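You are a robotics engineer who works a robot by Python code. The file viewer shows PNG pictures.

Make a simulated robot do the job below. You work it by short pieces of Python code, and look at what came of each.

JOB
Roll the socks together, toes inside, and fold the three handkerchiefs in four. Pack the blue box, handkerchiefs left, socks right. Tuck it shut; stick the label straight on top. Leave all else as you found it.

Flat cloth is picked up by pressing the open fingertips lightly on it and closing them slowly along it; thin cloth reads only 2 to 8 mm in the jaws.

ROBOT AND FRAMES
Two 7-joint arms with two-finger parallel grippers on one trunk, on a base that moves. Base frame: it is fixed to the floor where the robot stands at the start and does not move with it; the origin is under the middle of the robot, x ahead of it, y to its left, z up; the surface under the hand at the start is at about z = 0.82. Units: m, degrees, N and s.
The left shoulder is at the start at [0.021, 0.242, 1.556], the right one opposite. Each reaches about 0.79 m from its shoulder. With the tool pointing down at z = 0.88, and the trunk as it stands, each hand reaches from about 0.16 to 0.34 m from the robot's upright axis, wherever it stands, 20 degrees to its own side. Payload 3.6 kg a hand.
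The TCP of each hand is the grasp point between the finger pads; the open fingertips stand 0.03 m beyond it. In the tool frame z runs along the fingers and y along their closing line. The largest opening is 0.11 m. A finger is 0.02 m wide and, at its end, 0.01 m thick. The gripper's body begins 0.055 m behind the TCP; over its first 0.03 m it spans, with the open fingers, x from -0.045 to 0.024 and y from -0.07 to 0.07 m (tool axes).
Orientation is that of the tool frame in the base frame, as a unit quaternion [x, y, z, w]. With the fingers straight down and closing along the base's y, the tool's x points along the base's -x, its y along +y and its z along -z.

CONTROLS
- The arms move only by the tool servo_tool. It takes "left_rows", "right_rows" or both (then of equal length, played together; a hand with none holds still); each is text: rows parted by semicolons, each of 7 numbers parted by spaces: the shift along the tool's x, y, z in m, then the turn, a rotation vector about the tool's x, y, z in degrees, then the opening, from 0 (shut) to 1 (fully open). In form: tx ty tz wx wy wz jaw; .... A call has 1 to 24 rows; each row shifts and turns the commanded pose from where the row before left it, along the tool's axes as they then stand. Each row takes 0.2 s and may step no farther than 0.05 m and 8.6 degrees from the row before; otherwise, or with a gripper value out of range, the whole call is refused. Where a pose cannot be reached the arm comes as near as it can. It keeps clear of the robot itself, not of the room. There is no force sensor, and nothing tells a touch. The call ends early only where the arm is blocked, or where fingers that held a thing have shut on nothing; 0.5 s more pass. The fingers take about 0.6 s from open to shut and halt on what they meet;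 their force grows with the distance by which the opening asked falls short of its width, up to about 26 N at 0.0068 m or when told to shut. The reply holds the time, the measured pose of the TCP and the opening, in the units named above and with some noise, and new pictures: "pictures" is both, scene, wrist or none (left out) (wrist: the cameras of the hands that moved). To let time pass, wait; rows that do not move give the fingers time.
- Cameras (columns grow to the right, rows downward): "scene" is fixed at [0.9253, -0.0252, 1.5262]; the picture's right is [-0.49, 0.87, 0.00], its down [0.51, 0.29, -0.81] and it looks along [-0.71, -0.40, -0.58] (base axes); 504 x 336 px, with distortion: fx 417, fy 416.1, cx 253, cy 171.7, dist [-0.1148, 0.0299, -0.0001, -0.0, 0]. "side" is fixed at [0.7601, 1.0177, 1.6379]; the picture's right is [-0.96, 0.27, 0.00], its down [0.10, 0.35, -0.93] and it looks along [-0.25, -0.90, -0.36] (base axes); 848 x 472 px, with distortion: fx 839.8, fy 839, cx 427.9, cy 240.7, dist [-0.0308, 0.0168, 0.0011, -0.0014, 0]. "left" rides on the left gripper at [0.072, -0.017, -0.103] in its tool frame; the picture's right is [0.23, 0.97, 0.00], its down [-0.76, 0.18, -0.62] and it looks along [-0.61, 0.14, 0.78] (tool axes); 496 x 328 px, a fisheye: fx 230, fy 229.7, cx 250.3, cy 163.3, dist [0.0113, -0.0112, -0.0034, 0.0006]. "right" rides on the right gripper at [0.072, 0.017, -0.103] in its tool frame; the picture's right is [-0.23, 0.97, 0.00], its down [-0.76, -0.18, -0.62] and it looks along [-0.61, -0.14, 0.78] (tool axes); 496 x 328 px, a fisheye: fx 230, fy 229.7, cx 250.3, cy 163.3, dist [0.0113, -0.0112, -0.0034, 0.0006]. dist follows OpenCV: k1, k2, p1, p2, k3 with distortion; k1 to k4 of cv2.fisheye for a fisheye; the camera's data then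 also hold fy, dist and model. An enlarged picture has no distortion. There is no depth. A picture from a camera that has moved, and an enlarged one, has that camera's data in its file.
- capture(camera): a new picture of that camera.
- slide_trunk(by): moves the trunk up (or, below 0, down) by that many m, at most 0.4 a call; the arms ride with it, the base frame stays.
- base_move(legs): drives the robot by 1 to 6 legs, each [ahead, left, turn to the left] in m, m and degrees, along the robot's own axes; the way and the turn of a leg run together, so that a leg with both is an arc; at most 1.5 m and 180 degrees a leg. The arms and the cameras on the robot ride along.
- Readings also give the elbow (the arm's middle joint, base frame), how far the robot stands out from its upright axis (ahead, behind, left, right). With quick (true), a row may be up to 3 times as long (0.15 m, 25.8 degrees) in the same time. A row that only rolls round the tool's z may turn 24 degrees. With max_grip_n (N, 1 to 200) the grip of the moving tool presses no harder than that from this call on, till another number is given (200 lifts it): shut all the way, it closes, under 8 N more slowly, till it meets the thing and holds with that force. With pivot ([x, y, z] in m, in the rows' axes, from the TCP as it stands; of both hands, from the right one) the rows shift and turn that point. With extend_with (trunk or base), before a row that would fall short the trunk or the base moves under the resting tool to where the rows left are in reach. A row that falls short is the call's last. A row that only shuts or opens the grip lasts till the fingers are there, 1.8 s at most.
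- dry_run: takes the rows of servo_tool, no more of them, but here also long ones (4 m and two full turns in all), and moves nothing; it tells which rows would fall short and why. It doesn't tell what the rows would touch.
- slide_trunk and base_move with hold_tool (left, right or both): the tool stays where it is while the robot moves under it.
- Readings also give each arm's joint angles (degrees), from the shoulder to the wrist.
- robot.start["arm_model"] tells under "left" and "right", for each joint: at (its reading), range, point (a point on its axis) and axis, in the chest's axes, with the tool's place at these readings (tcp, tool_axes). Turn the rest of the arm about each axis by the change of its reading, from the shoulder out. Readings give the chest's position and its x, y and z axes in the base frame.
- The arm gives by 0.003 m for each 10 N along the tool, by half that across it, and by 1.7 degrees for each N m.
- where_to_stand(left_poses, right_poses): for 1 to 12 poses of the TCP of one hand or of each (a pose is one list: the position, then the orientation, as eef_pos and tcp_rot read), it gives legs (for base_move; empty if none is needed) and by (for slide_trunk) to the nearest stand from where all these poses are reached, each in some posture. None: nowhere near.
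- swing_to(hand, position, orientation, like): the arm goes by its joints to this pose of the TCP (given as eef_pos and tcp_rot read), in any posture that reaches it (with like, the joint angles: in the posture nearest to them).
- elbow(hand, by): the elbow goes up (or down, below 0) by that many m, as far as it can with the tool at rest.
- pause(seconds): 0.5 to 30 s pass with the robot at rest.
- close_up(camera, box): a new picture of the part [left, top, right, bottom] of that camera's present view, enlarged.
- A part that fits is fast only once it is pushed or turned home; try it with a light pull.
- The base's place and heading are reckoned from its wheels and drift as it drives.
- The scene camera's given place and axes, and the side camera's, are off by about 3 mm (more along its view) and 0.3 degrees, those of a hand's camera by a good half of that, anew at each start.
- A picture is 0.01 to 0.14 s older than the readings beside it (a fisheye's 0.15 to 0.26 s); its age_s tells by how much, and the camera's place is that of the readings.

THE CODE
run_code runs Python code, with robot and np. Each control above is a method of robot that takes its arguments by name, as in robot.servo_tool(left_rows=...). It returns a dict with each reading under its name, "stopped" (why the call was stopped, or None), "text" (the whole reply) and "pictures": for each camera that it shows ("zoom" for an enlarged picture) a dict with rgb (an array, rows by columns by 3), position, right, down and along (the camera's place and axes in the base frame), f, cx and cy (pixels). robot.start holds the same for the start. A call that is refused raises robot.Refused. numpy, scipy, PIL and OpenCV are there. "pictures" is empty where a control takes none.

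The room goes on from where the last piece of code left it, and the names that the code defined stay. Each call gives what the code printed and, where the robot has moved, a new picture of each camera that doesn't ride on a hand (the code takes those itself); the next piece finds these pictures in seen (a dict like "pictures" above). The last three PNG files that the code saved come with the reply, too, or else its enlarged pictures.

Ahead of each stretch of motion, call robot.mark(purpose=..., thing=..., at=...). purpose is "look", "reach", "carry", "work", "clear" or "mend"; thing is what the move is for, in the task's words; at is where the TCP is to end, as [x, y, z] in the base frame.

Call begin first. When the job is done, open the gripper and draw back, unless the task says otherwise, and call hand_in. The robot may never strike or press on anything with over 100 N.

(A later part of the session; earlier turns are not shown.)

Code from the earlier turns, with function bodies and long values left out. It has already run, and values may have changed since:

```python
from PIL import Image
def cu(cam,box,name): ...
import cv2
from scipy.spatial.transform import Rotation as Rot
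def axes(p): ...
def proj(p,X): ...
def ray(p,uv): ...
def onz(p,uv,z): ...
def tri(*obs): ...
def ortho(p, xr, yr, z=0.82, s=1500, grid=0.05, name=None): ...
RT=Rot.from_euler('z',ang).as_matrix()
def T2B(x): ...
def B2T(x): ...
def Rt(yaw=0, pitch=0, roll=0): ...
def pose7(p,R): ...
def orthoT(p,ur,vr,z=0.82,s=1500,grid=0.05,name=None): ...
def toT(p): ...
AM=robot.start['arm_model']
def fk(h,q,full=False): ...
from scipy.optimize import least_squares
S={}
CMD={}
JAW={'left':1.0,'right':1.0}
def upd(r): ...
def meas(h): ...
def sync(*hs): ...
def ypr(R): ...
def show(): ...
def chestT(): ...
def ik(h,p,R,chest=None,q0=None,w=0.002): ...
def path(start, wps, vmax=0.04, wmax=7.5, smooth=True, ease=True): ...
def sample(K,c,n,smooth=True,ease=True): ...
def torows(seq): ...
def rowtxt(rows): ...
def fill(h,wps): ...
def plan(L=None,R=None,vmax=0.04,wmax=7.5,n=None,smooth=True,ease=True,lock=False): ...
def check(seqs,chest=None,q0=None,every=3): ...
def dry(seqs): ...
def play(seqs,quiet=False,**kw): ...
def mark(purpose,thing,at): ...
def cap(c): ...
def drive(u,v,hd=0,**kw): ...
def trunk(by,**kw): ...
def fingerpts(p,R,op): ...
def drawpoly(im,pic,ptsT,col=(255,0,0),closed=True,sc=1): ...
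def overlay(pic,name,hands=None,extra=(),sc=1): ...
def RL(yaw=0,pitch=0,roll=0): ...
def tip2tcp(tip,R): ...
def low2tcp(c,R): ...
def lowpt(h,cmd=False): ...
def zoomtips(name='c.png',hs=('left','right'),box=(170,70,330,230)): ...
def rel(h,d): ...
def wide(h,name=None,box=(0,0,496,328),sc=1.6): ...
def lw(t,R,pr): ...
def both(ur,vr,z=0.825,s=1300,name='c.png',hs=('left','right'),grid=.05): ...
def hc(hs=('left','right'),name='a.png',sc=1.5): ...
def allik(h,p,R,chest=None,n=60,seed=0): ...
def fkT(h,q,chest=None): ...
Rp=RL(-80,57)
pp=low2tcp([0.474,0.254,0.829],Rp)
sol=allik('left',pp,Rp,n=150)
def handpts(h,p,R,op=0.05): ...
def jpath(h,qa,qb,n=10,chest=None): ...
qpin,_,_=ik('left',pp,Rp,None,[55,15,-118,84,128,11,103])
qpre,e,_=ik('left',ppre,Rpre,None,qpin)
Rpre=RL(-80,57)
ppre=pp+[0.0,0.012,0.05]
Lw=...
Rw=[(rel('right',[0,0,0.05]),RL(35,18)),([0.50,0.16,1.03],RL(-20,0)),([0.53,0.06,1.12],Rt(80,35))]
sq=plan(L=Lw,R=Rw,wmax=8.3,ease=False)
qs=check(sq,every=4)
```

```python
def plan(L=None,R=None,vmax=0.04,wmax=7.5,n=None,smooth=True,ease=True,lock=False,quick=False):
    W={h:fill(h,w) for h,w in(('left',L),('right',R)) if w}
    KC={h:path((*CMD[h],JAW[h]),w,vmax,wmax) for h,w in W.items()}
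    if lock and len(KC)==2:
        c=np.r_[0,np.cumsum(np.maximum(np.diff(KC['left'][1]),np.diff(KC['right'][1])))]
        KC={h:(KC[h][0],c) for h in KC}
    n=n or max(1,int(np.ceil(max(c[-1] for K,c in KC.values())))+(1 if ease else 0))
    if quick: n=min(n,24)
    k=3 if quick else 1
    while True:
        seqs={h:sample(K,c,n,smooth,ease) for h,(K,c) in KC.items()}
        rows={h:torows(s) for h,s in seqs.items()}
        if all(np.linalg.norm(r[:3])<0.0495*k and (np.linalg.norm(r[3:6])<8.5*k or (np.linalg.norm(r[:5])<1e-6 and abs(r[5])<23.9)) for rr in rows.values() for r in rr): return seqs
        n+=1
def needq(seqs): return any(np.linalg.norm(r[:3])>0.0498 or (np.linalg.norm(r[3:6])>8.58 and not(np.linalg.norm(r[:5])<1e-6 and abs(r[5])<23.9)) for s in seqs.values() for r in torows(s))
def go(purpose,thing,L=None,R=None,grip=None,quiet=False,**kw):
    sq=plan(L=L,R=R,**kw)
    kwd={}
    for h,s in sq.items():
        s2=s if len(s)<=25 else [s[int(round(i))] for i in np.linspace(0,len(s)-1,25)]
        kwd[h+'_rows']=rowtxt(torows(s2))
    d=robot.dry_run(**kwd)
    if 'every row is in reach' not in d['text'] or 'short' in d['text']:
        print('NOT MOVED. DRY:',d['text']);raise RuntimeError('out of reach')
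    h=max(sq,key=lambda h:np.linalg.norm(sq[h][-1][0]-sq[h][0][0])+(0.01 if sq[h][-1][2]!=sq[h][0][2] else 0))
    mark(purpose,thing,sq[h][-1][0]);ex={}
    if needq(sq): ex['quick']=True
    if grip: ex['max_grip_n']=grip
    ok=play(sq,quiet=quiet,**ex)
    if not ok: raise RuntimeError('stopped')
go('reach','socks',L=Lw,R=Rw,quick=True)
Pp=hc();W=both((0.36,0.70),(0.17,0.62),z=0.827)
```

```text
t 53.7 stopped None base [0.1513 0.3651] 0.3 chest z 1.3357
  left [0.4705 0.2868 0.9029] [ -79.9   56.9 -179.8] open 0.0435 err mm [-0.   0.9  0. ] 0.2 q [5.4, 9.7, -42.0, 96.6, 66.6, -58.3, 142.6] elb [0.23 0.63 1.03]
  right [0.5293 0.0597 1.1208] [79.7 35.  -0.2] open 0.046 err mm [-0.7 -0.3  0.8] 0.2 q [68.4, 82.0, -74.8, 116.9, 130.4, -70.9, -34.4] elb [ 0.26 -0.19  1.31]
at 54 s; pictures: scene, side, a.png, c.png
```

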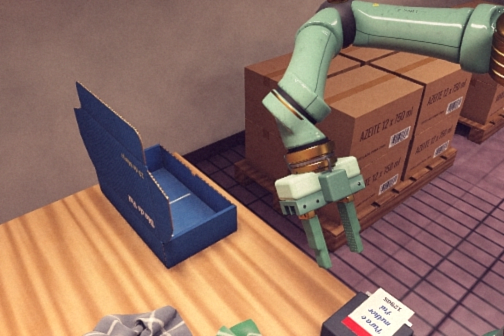

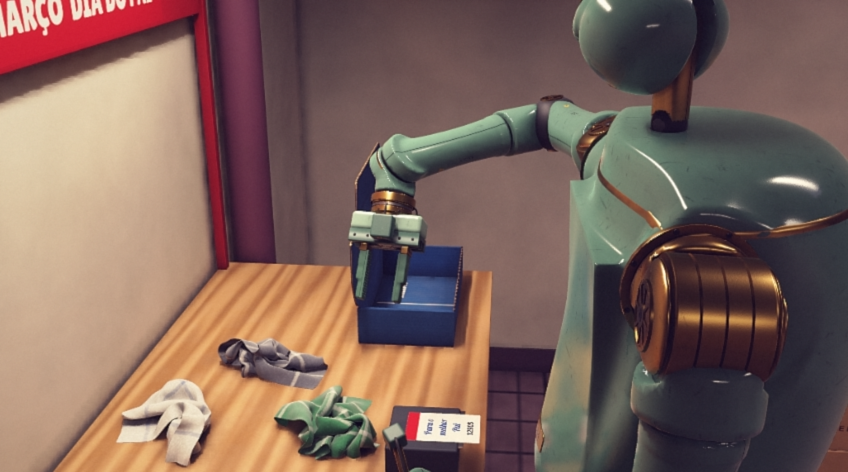

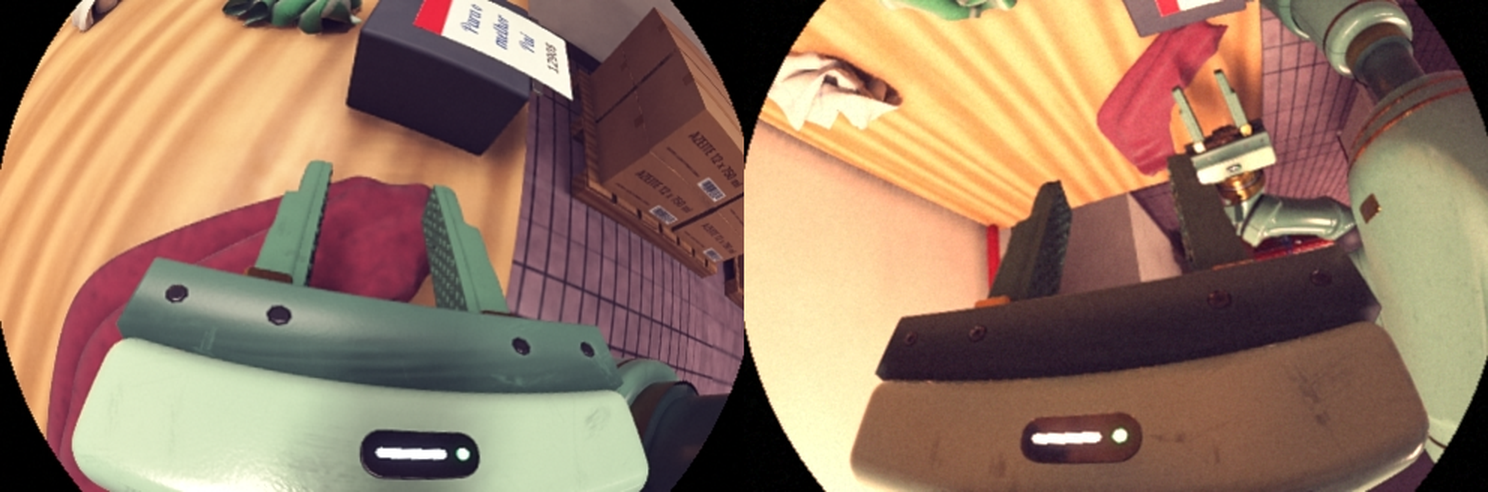

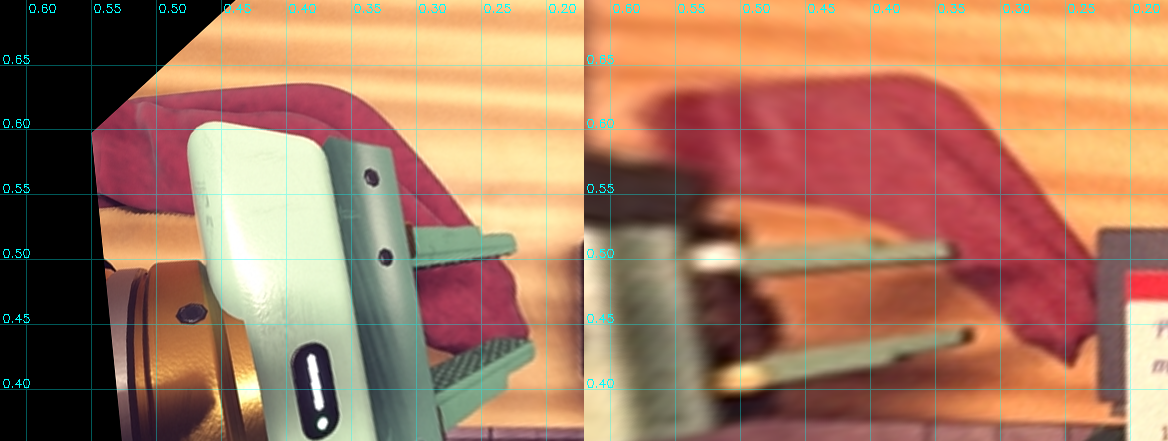

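```python
pp=low2tcp([0.472,0.255,0.8265],Rp)
go('reach','socks',L=[(pp,Rp)],vmax=0.016)
print(lowpt('left'))
Z=zoomtips('b.png',hs=('left',))
```

```text
t 55.1 stopped None base [0.1513 0.3651] 0.3 chest z 1.3357
  left [0.4693 0.2757 0.8508] [ -80.    57.2 -179.8] open 0.0406 err mm [0.8 0.8 0.4] 0.3 q [6.2, 6.5, -42.9, 83.6, 69.9, -50.2, 129.2] elb [0.23 0.62 1.02]
  right [0.5293 0.0598 1.1209] [79.7 35.  -0.2] open 0.046 err mm [-0.7 -0.2  0.9] 0.2 q [68.5, 82.0, -74.9, 116.9, 130.3, -70.9, -34.4] elb [ 0.26 -0.19  1.31]
[0.4728 0.2557 0.827 ]
at 55 s; pictures: scene, side, b.png
```

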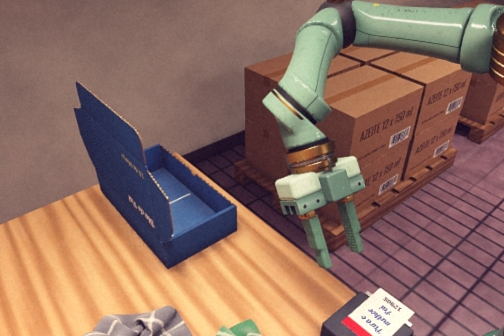

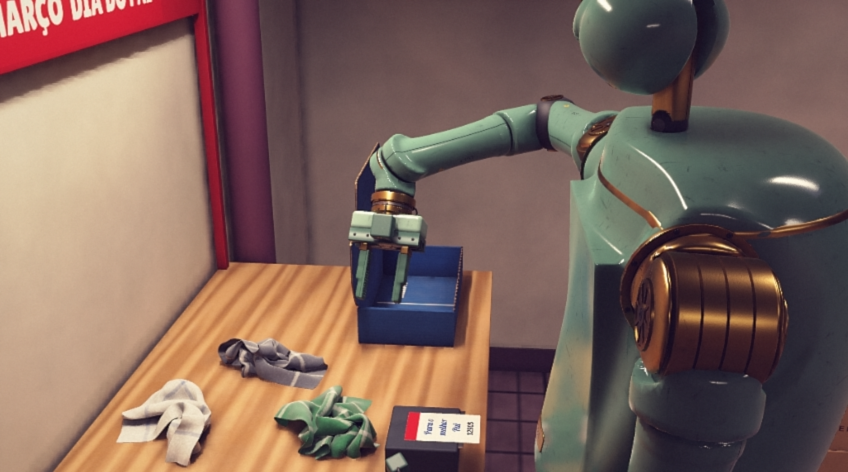

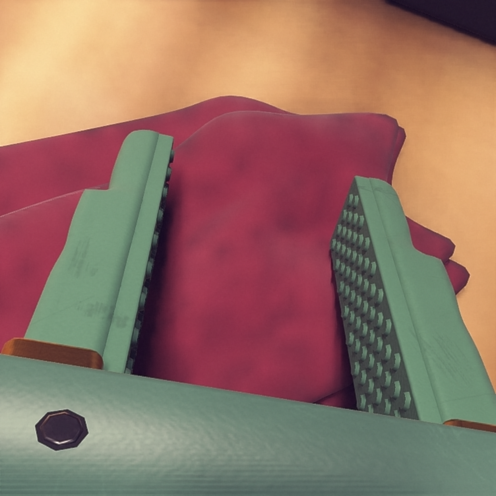

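```python
go('work','socks',L=[(rel('left',[0,0,-0.003]),None)],n=1,ease=False)
print(lowpt('left'))
if meas('left')[0][2]-CMD['left'][0][2]>0.0013:
    go('work','socks',L=[(None,None,0.0)],n=8,ease=False)
print(lowpt('left'))
Z=zoomtips('b.png',hs=('left',))
```

```text
t 55.7 stopped None base [0.1513 0.3651] 0.3 chest z 1.3358
  left [0.4692 0.2758 0.8499] [ -79.9   57.4 -179.7] open 0.0433 err mm [0.7 0.8 2.5] 0.5 q [6.1, 6.5, -42.9, 83.3, 70.5, -49.7, 128.3] elb [0.23 0.62 1.02]
  right [0.5291 0.0598 1.1208] [79.7 35.  -0.2] open 0.046 err mm [-0.9 -0.2  0.8] 0.2 q [68.4, 82.0, -74.9, 116.9, 130.3, -70.9, -34.4] elb [ 0.26 -0.19  1.31]
[0.4728 0.2557 0.8262]
t 63.7 stopped None base [0.1513 0.3651] 0.3 chest z 1.3357
  left [0.4695 0.276  0.8499] [ -79.6   57.2 -179.8] open 0.0071 err mm [1.  1.1 2.5] 0.4 q [6.0, 6.5, -42.9, 83.5, 69.7, -49.6, 129.0] elb [0.23 0.62 1.02]
  right [0.5291 0.0598 1.1209] [79.7 35.  -0.2] open 0.046 err mm [-0.9 -0.2  0.9] 0.2 q [68.5, 82.0, -74.9, 116.9, 130.3, -70.9, -34.4] elb [ 0.26 -0.19  1.31]
[0.4732 0.256  0.8261]
at 64 s; pictures: scene, side, b.png
```

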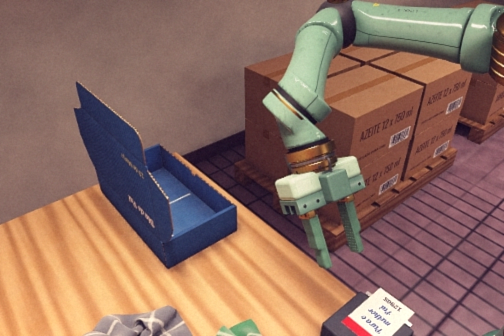

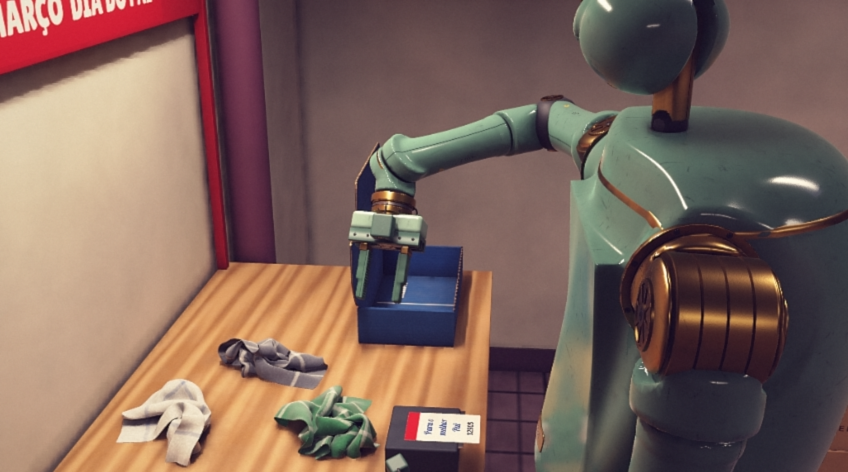

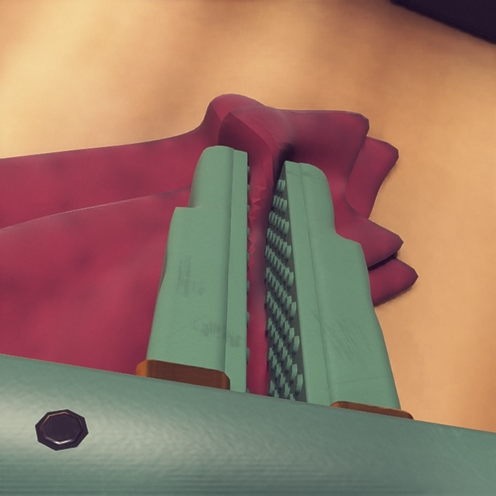

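```python
def straightq(h,p,yaw,pitch,q0,chest=None):
    z=Rt(yaw,pitch)[:,2]
    def f(x):
        pp_,R_,_=fkT(h,np.r_[x,0,0,0],chest);return np.r_[pp_-p,2*(R_[:,2]-z)]
    r=least_squares(f,q0[:4]);return r.x
def phase(h,q4):
    # q5+q7 at which the camera is on top
    best=max(np.arange(-180,180,1.),key=lambda a:fkT(h,np.r_[q4,0,0,a])[1][2,0]);return best
for p,yaw,pit in [([0.55,0.29,1.11],-66,90),([0.55,0.29,1.11],-70,88),([0.55,0.29,1.06],-68,75),([0.54,0.29,1.0],-70,60),([0.54,0.29,1.0],-70,55)]:
    x=straightq('left',np.array(p),yaw,pit,[40,30,-90,100]);a,R_,pts=fkT('left',np.r_[x,0,0,0])
    print(np.round(x),a,ypr(R_)[:2],'elb',pts[3],'wrist',pts[5],'phase',phase('left',x)%360)
```

```text
[ 37.  30. -70. 105.] [0.5681 0.3042 1.0853] [-66.2  90.2] elb [0.357  0.7336 1.1054] wrist [0.4913 0.478  1.0846] phase 222.0
[ 44.  32. -76. 106.] [0.5639 0.3001 1.0952] [-70.1  88.1] elb [0.3814 0.7414 1.1305] wrist [0.4993 0.4787 1.1014] phase 228.0
[ 54.  31. -88.  95.] [0.5996 0.3207 1.0201] [-68.4  75.3] elb [0.4091 0.7379 1.1579] wrist [0.532  0.4916 1.0682] phase 234.0
[  70.   22. -110.   84.] [0.6213 0.3183 0.962 ] [-70.7  60.2] elb [0.4601 0.6959 1.2084] wrist [0.5667 0.474  1.0563] phase 249.0
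[  79.   17. -120.   82.] [0.6374 0.3131 0.9714] [-70.8  55.1] elb [0.4825 0.6713 1.2489] wrist [0.5862 0.4604 1.0801] phase 260.0
at 64 s; pictures: none, as the robot has not moved
```

```python
go('work','socks',L=[([0.485,0.28,0.90],RL(-78,63)),([0.53,0.295,1.0],RL(-74,77)),([0.564,0.30,1.095],RL(-70,88))],vmax=0.028)
Pp=hc()
z=wide('right','b.png',(170,20,400,200))
```

```text
t 66.3 stopped None base [0.1513 0.3651] 0.3 chest z 1.3356
  left [0.5641 0.3003 1.0949] [ -70.1   87.9 -179.7] open 0.0069 err mm [ 0.1  0.3 -0.1] 0.4 q [12.4, 9.4, -32.2, 106.6, 87.3, -46.7, 135.9] elb [0.27 0.64 1.03]
  right [0.5296 0.0597 1.1207] [79.9 35.  -0.1] open 0.046 err mm [-0.4 -0.3  0.7] 0.1 q [68.5, 82.0, -74.8, 116.9, 130.4, -70.9, -34.4] elb [ 0.26 -0.19  1.31]
at 67 s; pictures: scene, side, a.png, b.png
```

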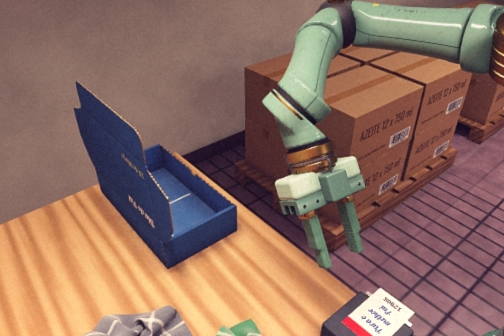

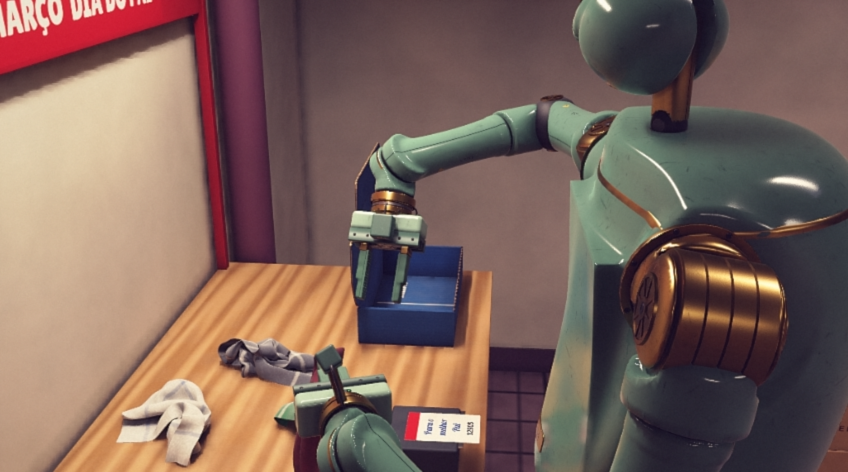

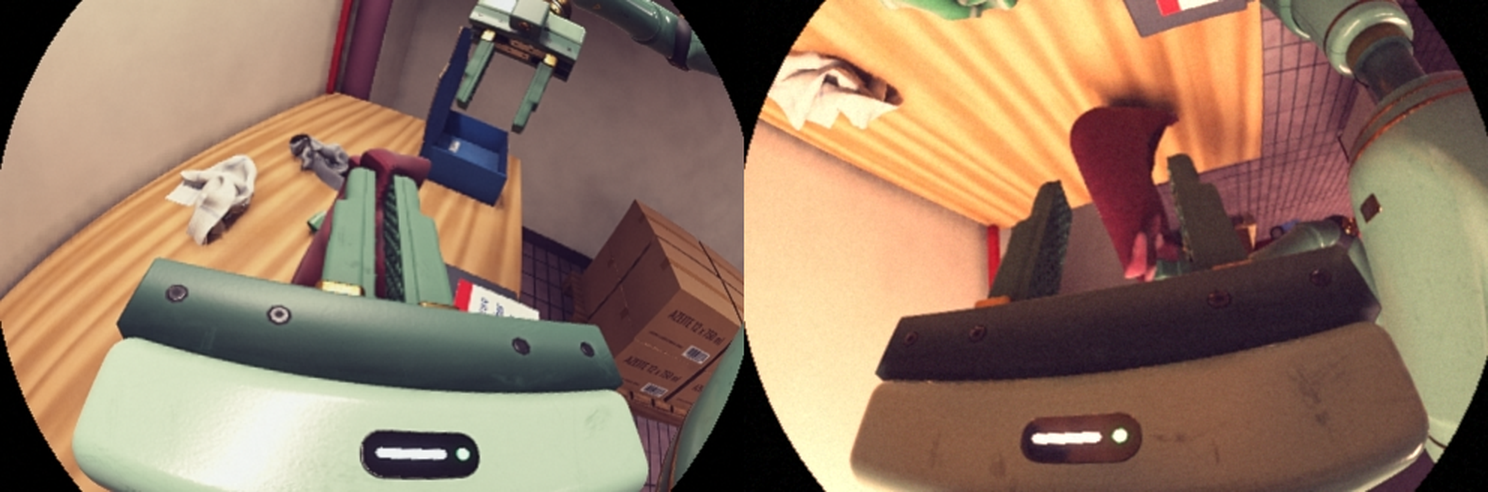

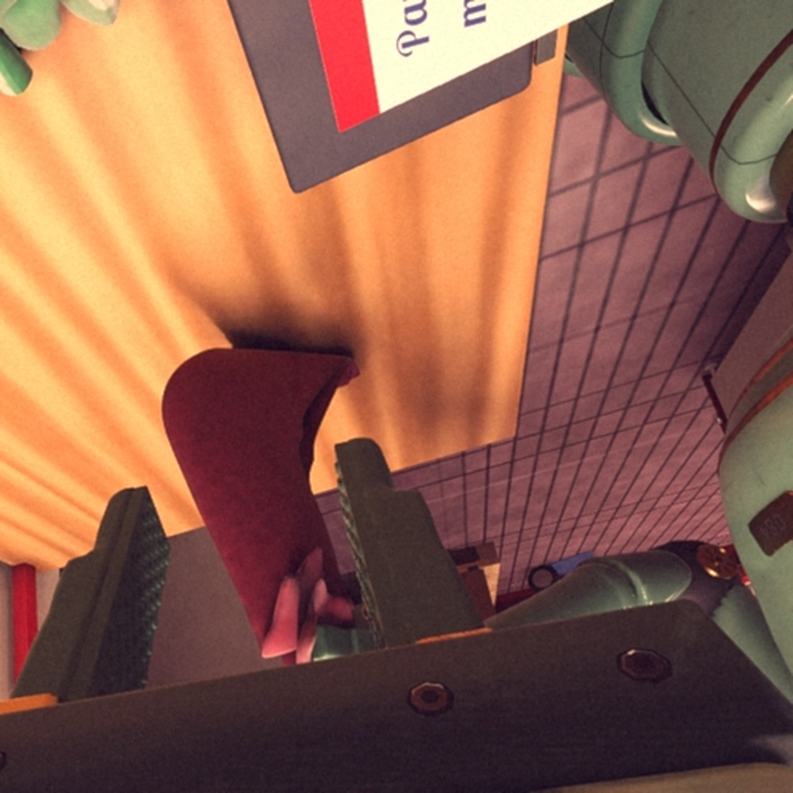

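```python
def swing(h,q,purpose,thing):
    p,R_,_=fkT(h,q);mark(purpose,thing,p)
    r=robot.swing_to(hand=h,position=[float(x) for x in T2B(p)],orientation=[float(x) for x in Rot.from_matrix(RT@R_).as_quat()],like=[float(x) for x in q])
    upd(r);CMD[h]=(p,R_);show();sync(h)
    if r['stopped']: print(r['text'])
q1=np.array([44,32,-76,106,87,-4,-30.])
jpath('left',S['left_joint angles'],q1,6)
p,R_,_=fkT('left',S['left_joint angles']);print(p-meas('left')[0])
```

```text
[ 12.   9. -32. 107.  87. -47. 136.] [0.563 0.301 1.095] [ -70.1   87.8 -179.6] minz 1.051 minu 0.456 elb [0.27 0.64 1.03]
[ 18.  13. -40. 106.  87. -40. 108.] [0.559 0.286 1.106] [ -71.9   88.5 -150.1] minz 1.051 minu 0.458 elb [0.29 0.65 1.04]
[ 23.  17. -47. 106.  87. -32.  81.] [0.555 0.277 1.11 ] [ -73.3   88.6 -121. ] minz 1.039 minu 0.434 elb [0.31 0.67 1.06]
[ 28.  21. -54. 106.  87. -25.  53.] [0.551 0.273 1.108] [-74.   88.2 -92.2] minz 1.039 minu 0.419 elb [0.33 0.69 1.07]
[ 33.  24. -61. 106.  87. -18.  25.] [0.55  0.276 1.102] [-74.1  87.3 -63.8] minz 1.031 minu 0.412 elb [0.35 0.71 1.09]
[ 39.  28. -69. 106.  87. -11.  -2.] [0.553 0.286 1.092] [-73.4  86.2 -35.7] minz 1.015 minu 0.429 elb [0.37 0.73 1.11]
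[ 44.  32. -76. 106.  87.  -4. -30.] [0.559 0.302 1.081] [-71.8  84.9  -7.7] minz 0.99 minu 0.457 elb [0.38 0.74 1.13]
[-0.0007  0.0005 -0.0002]
at 67 s; pictures: none, as the robot has not moved
```

```python
swing('left',q1,'work','socks')
Pp=hc()
zl=robot.close_up(camera='left',box=[150,20,370,240])['pictures']['zoom'];zr=robot.close_up(camera='right',box=[200,50,340,200])['pictures']['zoom']
Image.fromarray(np.hstack([zl['rgb'],zr['rgb'][::-1,::-1]])).resize((1488,744),Image.LANCZOS).save('b.png')
```

```text
Traceback (most recent call last):
  File "code33", line 2, in <module>
    swing('left',q1,'work','socks')
    ~~~~~^^^^^^^^^^^^^^^^^^^^^^^^^^
  File "code32", line 4, in swing
    r=robot.swing_to(hand=h,position=[float(x) for x in T2B(p)],orientation=[float(x) for x in Rot.from_matrix(RT@R_).as_quat()],like=[float(x) for x in q])
Refused: it found no way there; nothing moved
at 67 s; pictures: scene, side
```

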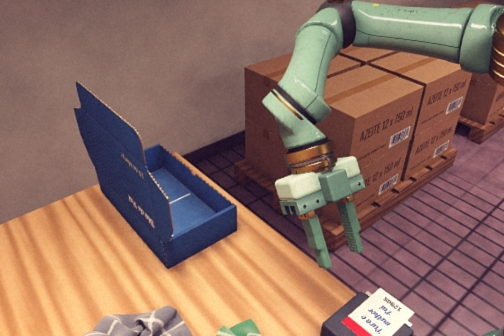

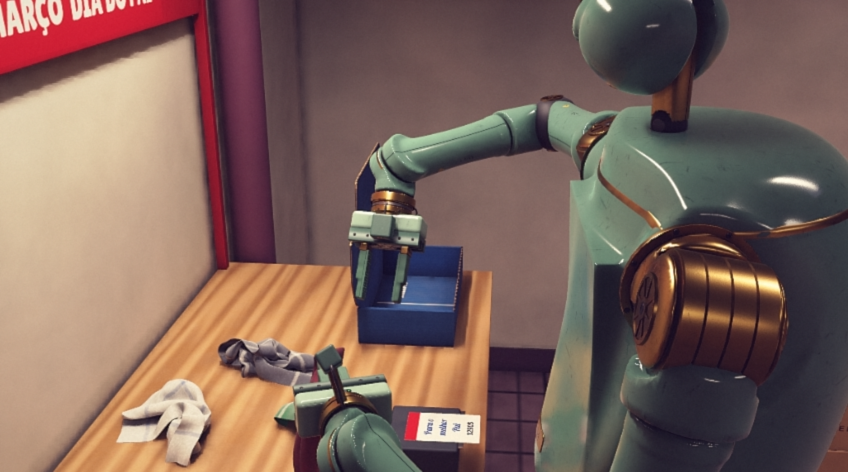

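```python
rows=[np.r_[0,0,0,0,0,28,0] for i in range(24)]
print(robot.dry_run(left_rows=rowtxt(rows))['text'])
q=np.array(S['left_joint angles']);p,R_=meas('left')
for a in range(10,700,10):
    q,e,el=ik('left',p,R_@Rot.from_euler('z',a,degrees=True).as_matrix(),None,q)
    if a%40==0: print(a,np.round(q),round(e,4),np.round(el,2))
```

```text
left hand would fall short: row 20, 21, 22, 23, 24 (row 20: joint 3, 7 at its end (1 is at the shoulder); short by 0.002 m and 28.0 degrees; another posture of the arm reaches the last pose; with extend_with the robot looks for a place from which the rows are in reach)
40 [ 13.  10. -33. 106.  88. -46.  96.] 0.0001 [0.27 0.64 1.03]
80 [ 13.  11. -34. 106.  88. -44.  56.] 0.0001 [0.27 0.64 1.04]
120 [ 14.  12. -35. 106.  88. -43.  16.] 0.0001 [0.27 0.65 1.04]
160 [ 15.  12. -36. 106.  88. -42. -24.] 0.0001 [0.28 0.65 1.04]
200 [ 15.  13. -36. 106.  88. -41. -64.] 0.0001 [0.28 0.66 1.04]
240 [  16.   14.  -37.  106.   88.  -40. -104.] 0.0001 [0.28 0.66 1.04]
280 [  16.   14.  -38.  106.   88.  -39. -144.] 0.0002 [0.28 0.66 1.04]
320 [  43.   31.  -75.  106.   77.   -1. -170.] 0.0002 [0.38 0.74 1.13]
360 [  44.   32.  -76.  106.   38.   -0. -170.] 0.0 [0.38 0.74 1.13]
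400 [  45.   32.  -76.  106.   -2.   -0. -170.] 0.0 [0.38 0.74 1.13]
440 [  45.   32.  -77.  106.  -42.   -0. -170.] 0.0001 [0.38 0.74 1.13]
480 [  47.   32.  -79.  106.  -80.   -2. -170.] 0.0002 [0.39 0.74 1.14]
520 [  44.   32.  -76.  106. -123.    0. -170.] 0.0002 [0.38 0.74 1.13]
560 [  45.   32.  -76.  106. -162.   -0. -170.] 0.001 [0.38 0.74 1.13]
600 [  68.   32.  -96.   98. -162.  -18. -170.] 0.0736 [0.44 0.74 1.21]
640 [  92.   24. -116.   94. -162.  -22. -170.] 0.1557 [0.48 0.71 1.32]
680 [ 141.  -21. -143.  116. -162.   52. -170.] 0.218 [0.4  0.47 1.53]
at 67 s; pictures: scene, side
```

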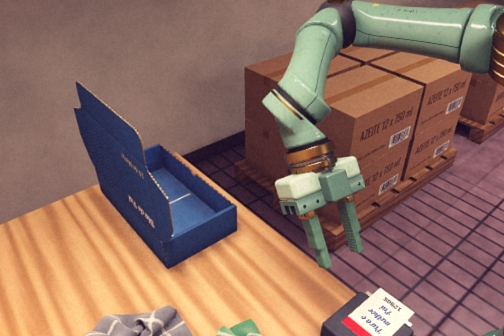

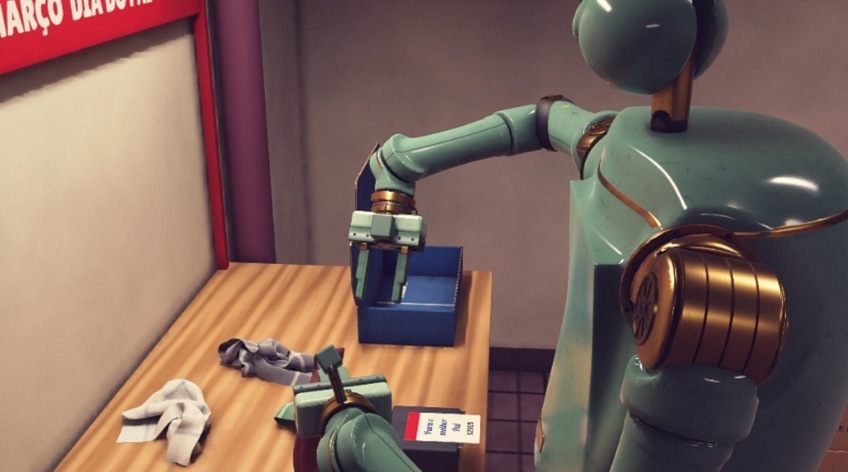

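```python
WOUND=0
def wind(deg,step=20):
    global WOUND
    n=int(np.ceil(abs(deg)/step));p,R_=CMD['left']
    seq=[(p,R_@Rot.from_euler('z',deg*i/n,degrees=True).as_matrix(),0.0) for i in range(n+1)]
    mark('work','socks',p);play({'left':seq});WOUND+=deg
def lookroll():
    Pp=hc()
    zl=robot.close_up(camera='left',box=[150,20,370,240])['pictures']['zoom'];zr=robot.close_up(camera='right',box=[200,50,340,200])['pictures']['zoom']
    Image.fromarray(np.hstack([zl['rgb'],zr['rgb'][::-1,::-1]])).resize((1488,744),Image.LANCZOS).save('b.png');return zl,zr
wind(200);zl,zr=lookroll()
```

```text
t 69.4 stopped None base [0.1513 0.3651] 0.3 chest z 1.3362
  left [0.5642 0.3    1.0953] [-70.   87.8  20. ] open 0.0047 err mm [ 0.2 -0.   0.3] 0.2 q [15.0, 13.0, -36.4, 106.5, 87.4, -41.1, -63.4] elb [0.28 0.65 1.04]
  right [0.5295 0.0599 1.1207] [79.9 35.  -0.1] open 0.046 err mm [-0.5 -0.1  0.7] 0.1 q [68.4, 82.0, -74.9, 116.9, 130.3, -70.8, -34.5] elb [ 0.26 -0.19  1.31]
at 71 s; pictures: scene, side, a.png, b.png
```

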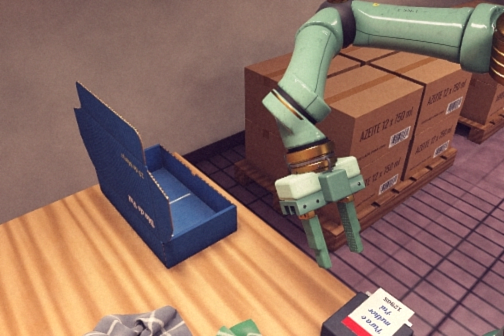

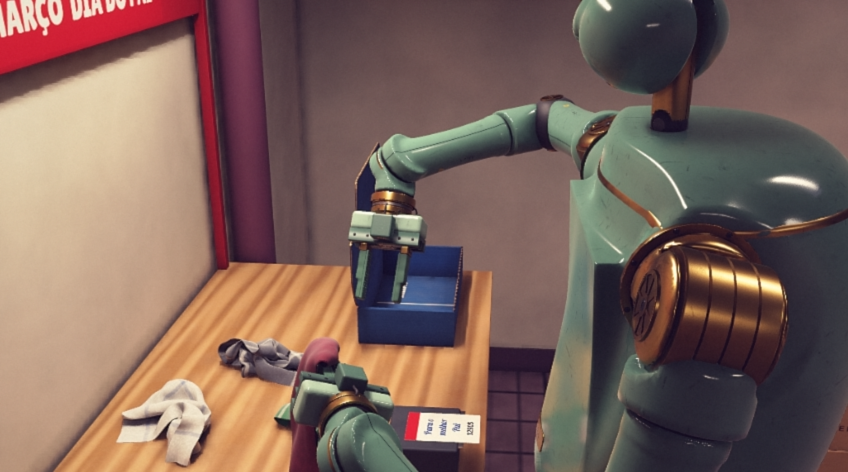

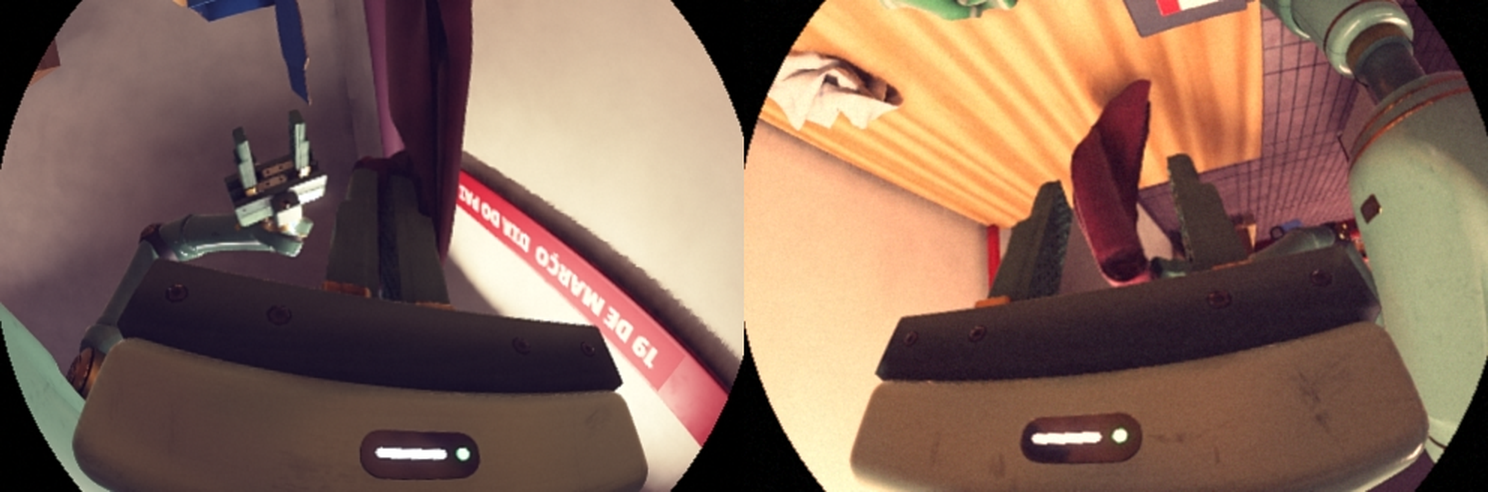

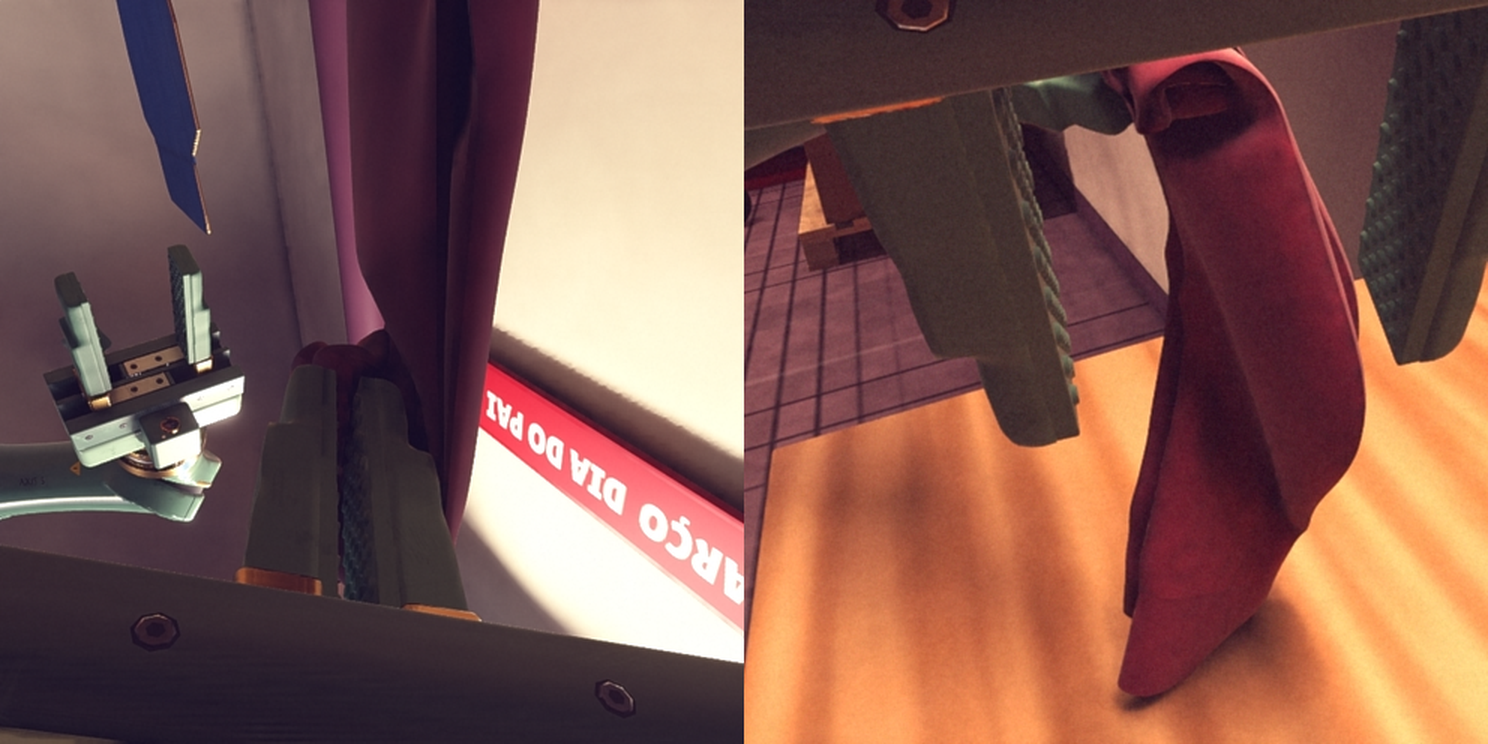

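```python
go('reach','socks',R=[([0.60,0.17,1.17],Rt(100,30),0.75)])
def lookroll():
    Pp=hc()
    zl=robot.close_up(camera='left',box=[150,20,370,240])['pictures']['zoom']
    c=proj(Pp['right'],T2B(meas('left')[0]+0.03*meas('left')[1][:,2]));c=np.clip(c,[80,80],[416,248])
    zr=robot.close_up(camera='right',box=[float(c[0]-80),float(c[1]-80),float(c[0]+80),float(c[1]+80)])['pictures']['zoom']
    Image.fromarray(np.hstack([zl['rgb'],zr['rgb'][::-1,::-1]])).resize((1488,744),Image.LANCZOS).save('b.png');return zl,zr
zl,zr=lookroll()
```

```text
t 72.3 stopped None base [0.1513 0.3651] 0.2 chest z 1.3362
  left [0.5638 0.2998 1.0955] [-70.   88.   20.1] open 0.0047 err mm [-0.2 -0.2  0.5] 0.1 q [15.0, 13.0, -36.4, 106.6, 87.6, -41.0, -63.6] elb [0.28 0.65 1.04]
  right [0.5988 0.1697 1.1705] [99.5 30.  -0.2] open 0.0826 err mm [-1.2 -0.3  0.5] 0.3 q [81.3, 52.8, -74.6, 101.2, 136.7, -94.6, -24.9] elb [ 0.4  -0.11  1.3 ]
at 72 s; pictures: scene, side, a.png, b.png
```

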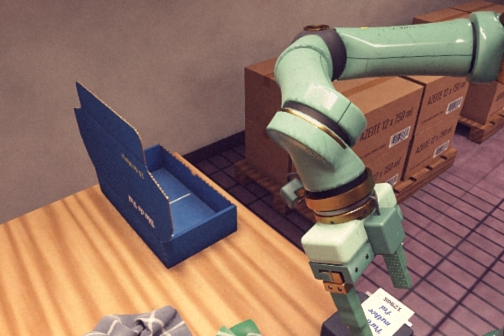

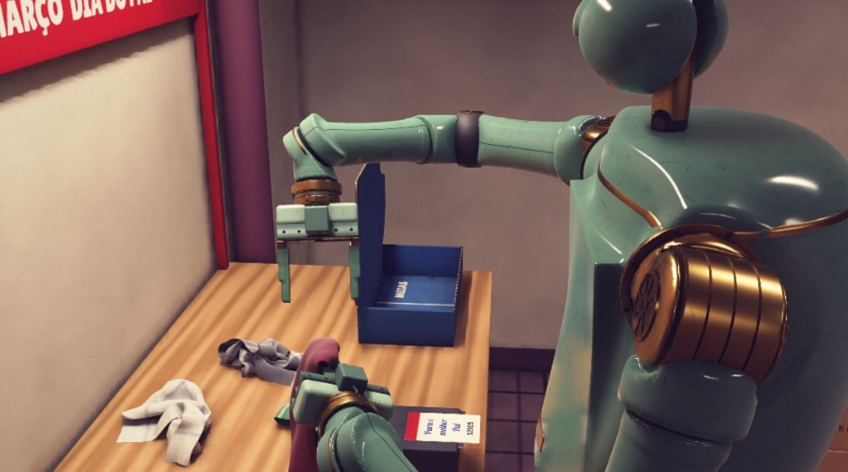

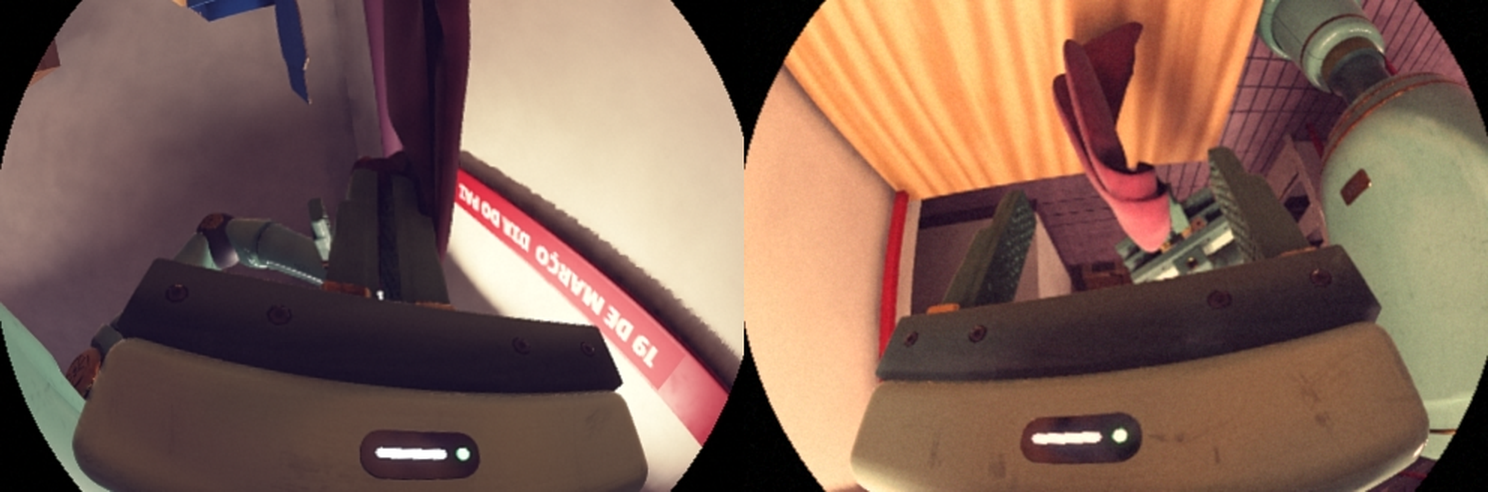

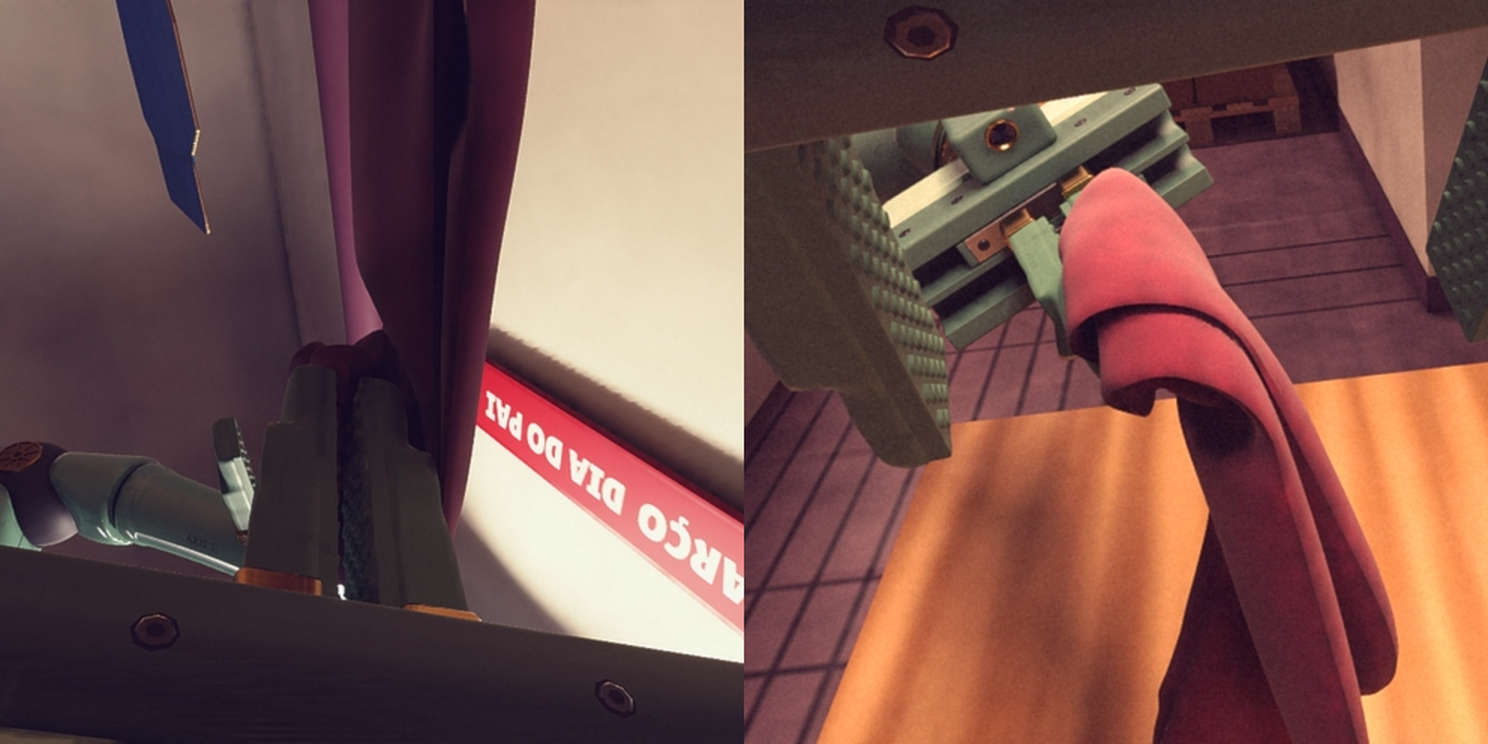

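```python
def axial(pic,name,dz=0.016,s=4000):
    p,R_=meas('left');a=R_[:,2];b=np.cross([0,0,1.],a);b/=np.linalg.norm(b);c=np.cross(a,b)
    aa=np.arange(-0.10,0.08,1/s);bb=np.arange(-0.06,0.08,1/s)
    X=p+0.03*a+dz*c+aa[None,:,None]*a+bb[::-1,None,None]*b
    uv=proj(pic,T2B(X)).astype(np.float32);im=cv2.remap(pic['rgb'],uv[...,0],uv[...,1],cv2.INTER_CUBIC)
    for t in np.arange(-0.08,0.08,0.02):
        x=int((t+0.10)*s);cv2.line(im,(x,0),(x,im.shape[0]),(0,255,255),1);cv2.putText(im,f'{t:.2f}',(x+2,12),0,.4,(0,255,255),1)
    Image.fromarray(im).save(name)
axial(zr,'a.png')
def windseq(keys,step=12):
    # keys: (wound angle, position, yaw, pitch)
    keys=np.array([[k[0],*k[1],k[2],k[3]] for k in keys],float);n=int(np.ceil((keys[-1,0]-keys[0,0])/step));out=[]
    for a in np.linspace(keys[0,0],keys[-1,0],n+1):
        v=[np.interp(a,keys[:,0],keys[:,i]) for i in range(1,6)];out.append((np.array(v[:3]),RL(v[3],v[4],a),0.0))
    return out
KA=(200,[0.564,0.30,1.095],-70,88)
for q4 in [(60,30,-94,98),(66,28,-102,95),(72,26,-108,94)]:
    a,R_,pts=fkT('left',np.r_[q4,0,0,0]);print(q4,a,ypr(R_),phase('left',np.array(q4))%360,pts[3])
```

```text
(60, 30, -94, 98) [0.5833 0.3015 1.041 ] [-73.3  74.9  58.2] 238.0 [0.4281 0.7327 1.18  ]
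(66, 28, -102, 95) [0.5869 0.3038 1.0177] [-74.6  69.1  62.6] 243.0 [0.4449 0.7232 1.2003]
(72, 26, -108, 94) [0.5912 0.3026 1.0161] [-75.9  65.6  67.6] 248.0 [0.4601 0.7137 1.2237]
at 72 s; pictures: a.png
```

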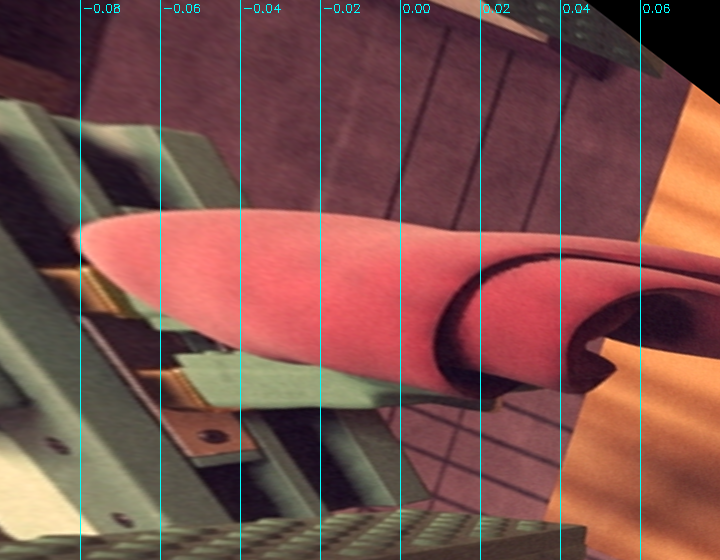

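```python
x=straightq('left',np.array([0.61,0.31,1.055]),-72,62,[80,25,-110,92]);aB,RB,pts=fkT('left',np.r_[x,0,0,0]);yB,pB,_=ypr(RB)
print(x,aB,yB,pB,phase('left',x)%360,pts[3])
KB=(270,aB,yB,pB)
seq=windseq([KA,KB,(620,aB,yB,pB)],step=17.5)
print(len(seq),robot.dry_run(left_rows=rowtxt(torows(seq)))['text'])
_=check({'left':seq},every=2)
```

```text
[  84.0592   25.0079 -115.066    92.889 ] [0.6338 0.3189 1.0503] -72.2 62.0 260.0 [0.4783 0.7098 1.2791]
25 left hand would fall short: row 23, 24 (row 23: joint 5, 7 at its end (1 is at the shoulder); short by 0.001 m and 6.0 degrees; another posture of the arm reaches the last pose; with extend_with the robot looks for a place from which the rows are in reach)
left 0 [0.564 0.3   1.095] [ 15.  13. -36. 106.  88. -41. -64.] 0.0001 [0.28 0.65 1.04]
left 2 [0.599 0.309 1.073] [ 25.  16. -40. 101.  82. -49. -83.] 0.0001 [0.33 0.67 1.06]
left 4 [0.634 0.319 1.05 ] [  36.   17.  -46.   93.   82.  -57. -109.] 0.0 [0.37 0.67 1.09]
left 6 [0.634 0.319 1.05 ] [  38.   18.  -49.   93.   82.  -55. -143.] 0.0001 [0.38 0.68 1.1 ]
left 8 [0.634 0.319 1.05 ] [  77.   27. -105.   93.   88.   -8. -170.] 0.0003 [0.47 0.72 1.25]
left 10 [0.634 0.319 1.05 ] [  84.   25. -115.   93.   55.    0. -170.] 0.0001 [0.48 0.71 1.28]
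left 12 [0.634 0.319 1.05 ] [  84.   25. -115.   93.   20.   -0. -170.] 0.0 [0.48 0.71 1.28]
left 14 [0.634 0.319 1.05 ] [  84.   25. -115.   93.  -15.   -0. -170.] 0.0001 [0.48 0.71 1.28]
left 16 [0.634 0.319 1.05 ] [  84.   25. -115.   93.  -50.   -0. -170.] 0.0001 [0.48 0.71 1.28]
left 18 [0.634 0.319 1.05 ] [  85.   24. -117.   93.  -84.   -2. -170.] 0.0002 [0.48 0.71 1.29]
left 20 [0.634 0.319 1.05 ] [  84.   25. -115.   93. -120.   -0. -170.] 0.0001 [0.48 0.71 1.28]
left 22 [0.634 0.319 1.05 ] [  84.   25. -115.   93. -155.   -0. -170.] 0.0001 [0.48 0.71 1.28]
left 24 [0.634 0.319 1.05 ] [  96.   17. -128.   86. -162.  -13. -170.] 0.0462 [0.5  0.67 1.33]
left worst 0.0462
at 72 s; pictures: scene, side
```

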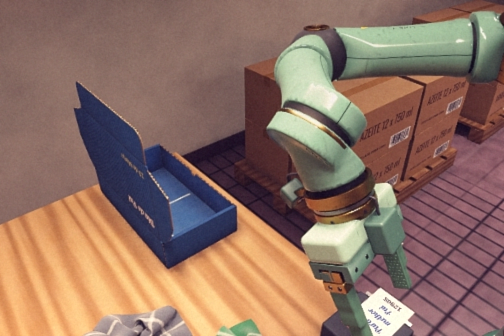

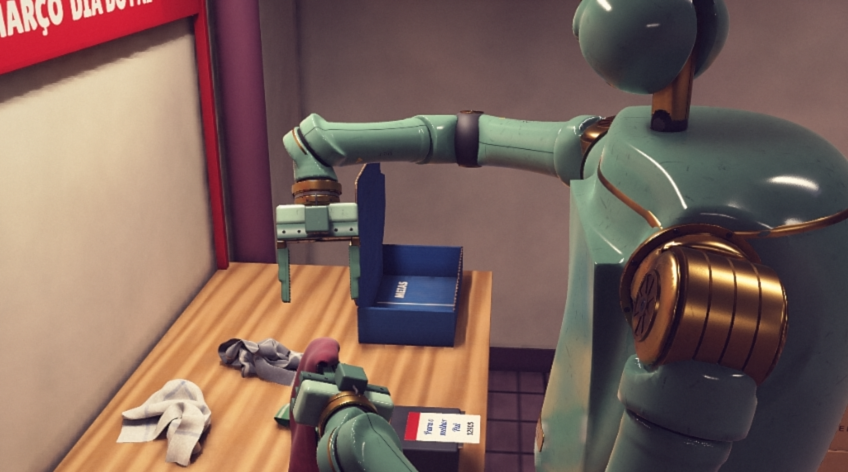

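```python
def windplay(keys,step=8):
    global WOUND
    seq=windseq(keys,step);sq={'left':seq};mark('work','socks',seq[-1][0])
    play(sq,**({'quick':True} if needq(sq) else {}));WOUND=keys[-1][0]
windplay([KA,(295,aB,yB,pB)],step=7.5)
zl,zr=lookroll()
```

```text
t 75.3 stopped None base [0.1513 0.3651] 0.3 chest z 1.3363
  left [0.6335 0.3191 1.0505] [-72.4  61.7 115.1] open 0.0039 err mm [-0.4  0.2  0.2] 0.4 q [37.4, 18.3, -48.2, 93.1, 82.0, -55.7, -133.1] elb [0.38 0.68 1.1 ]
  right [0.5986 0.1698 1.1704] [99.4 30.  -0.3] open 0.0826 err mm [-1.4 -0.2  0.4] 0.4 q [81.1, 53.0, -74.5, 101.4, 136.5, -94.4, -25.0] elb [ 0.4  -0.11  1.3 ]
at 76 s; pictures: scene, side, a.png, b.png
```

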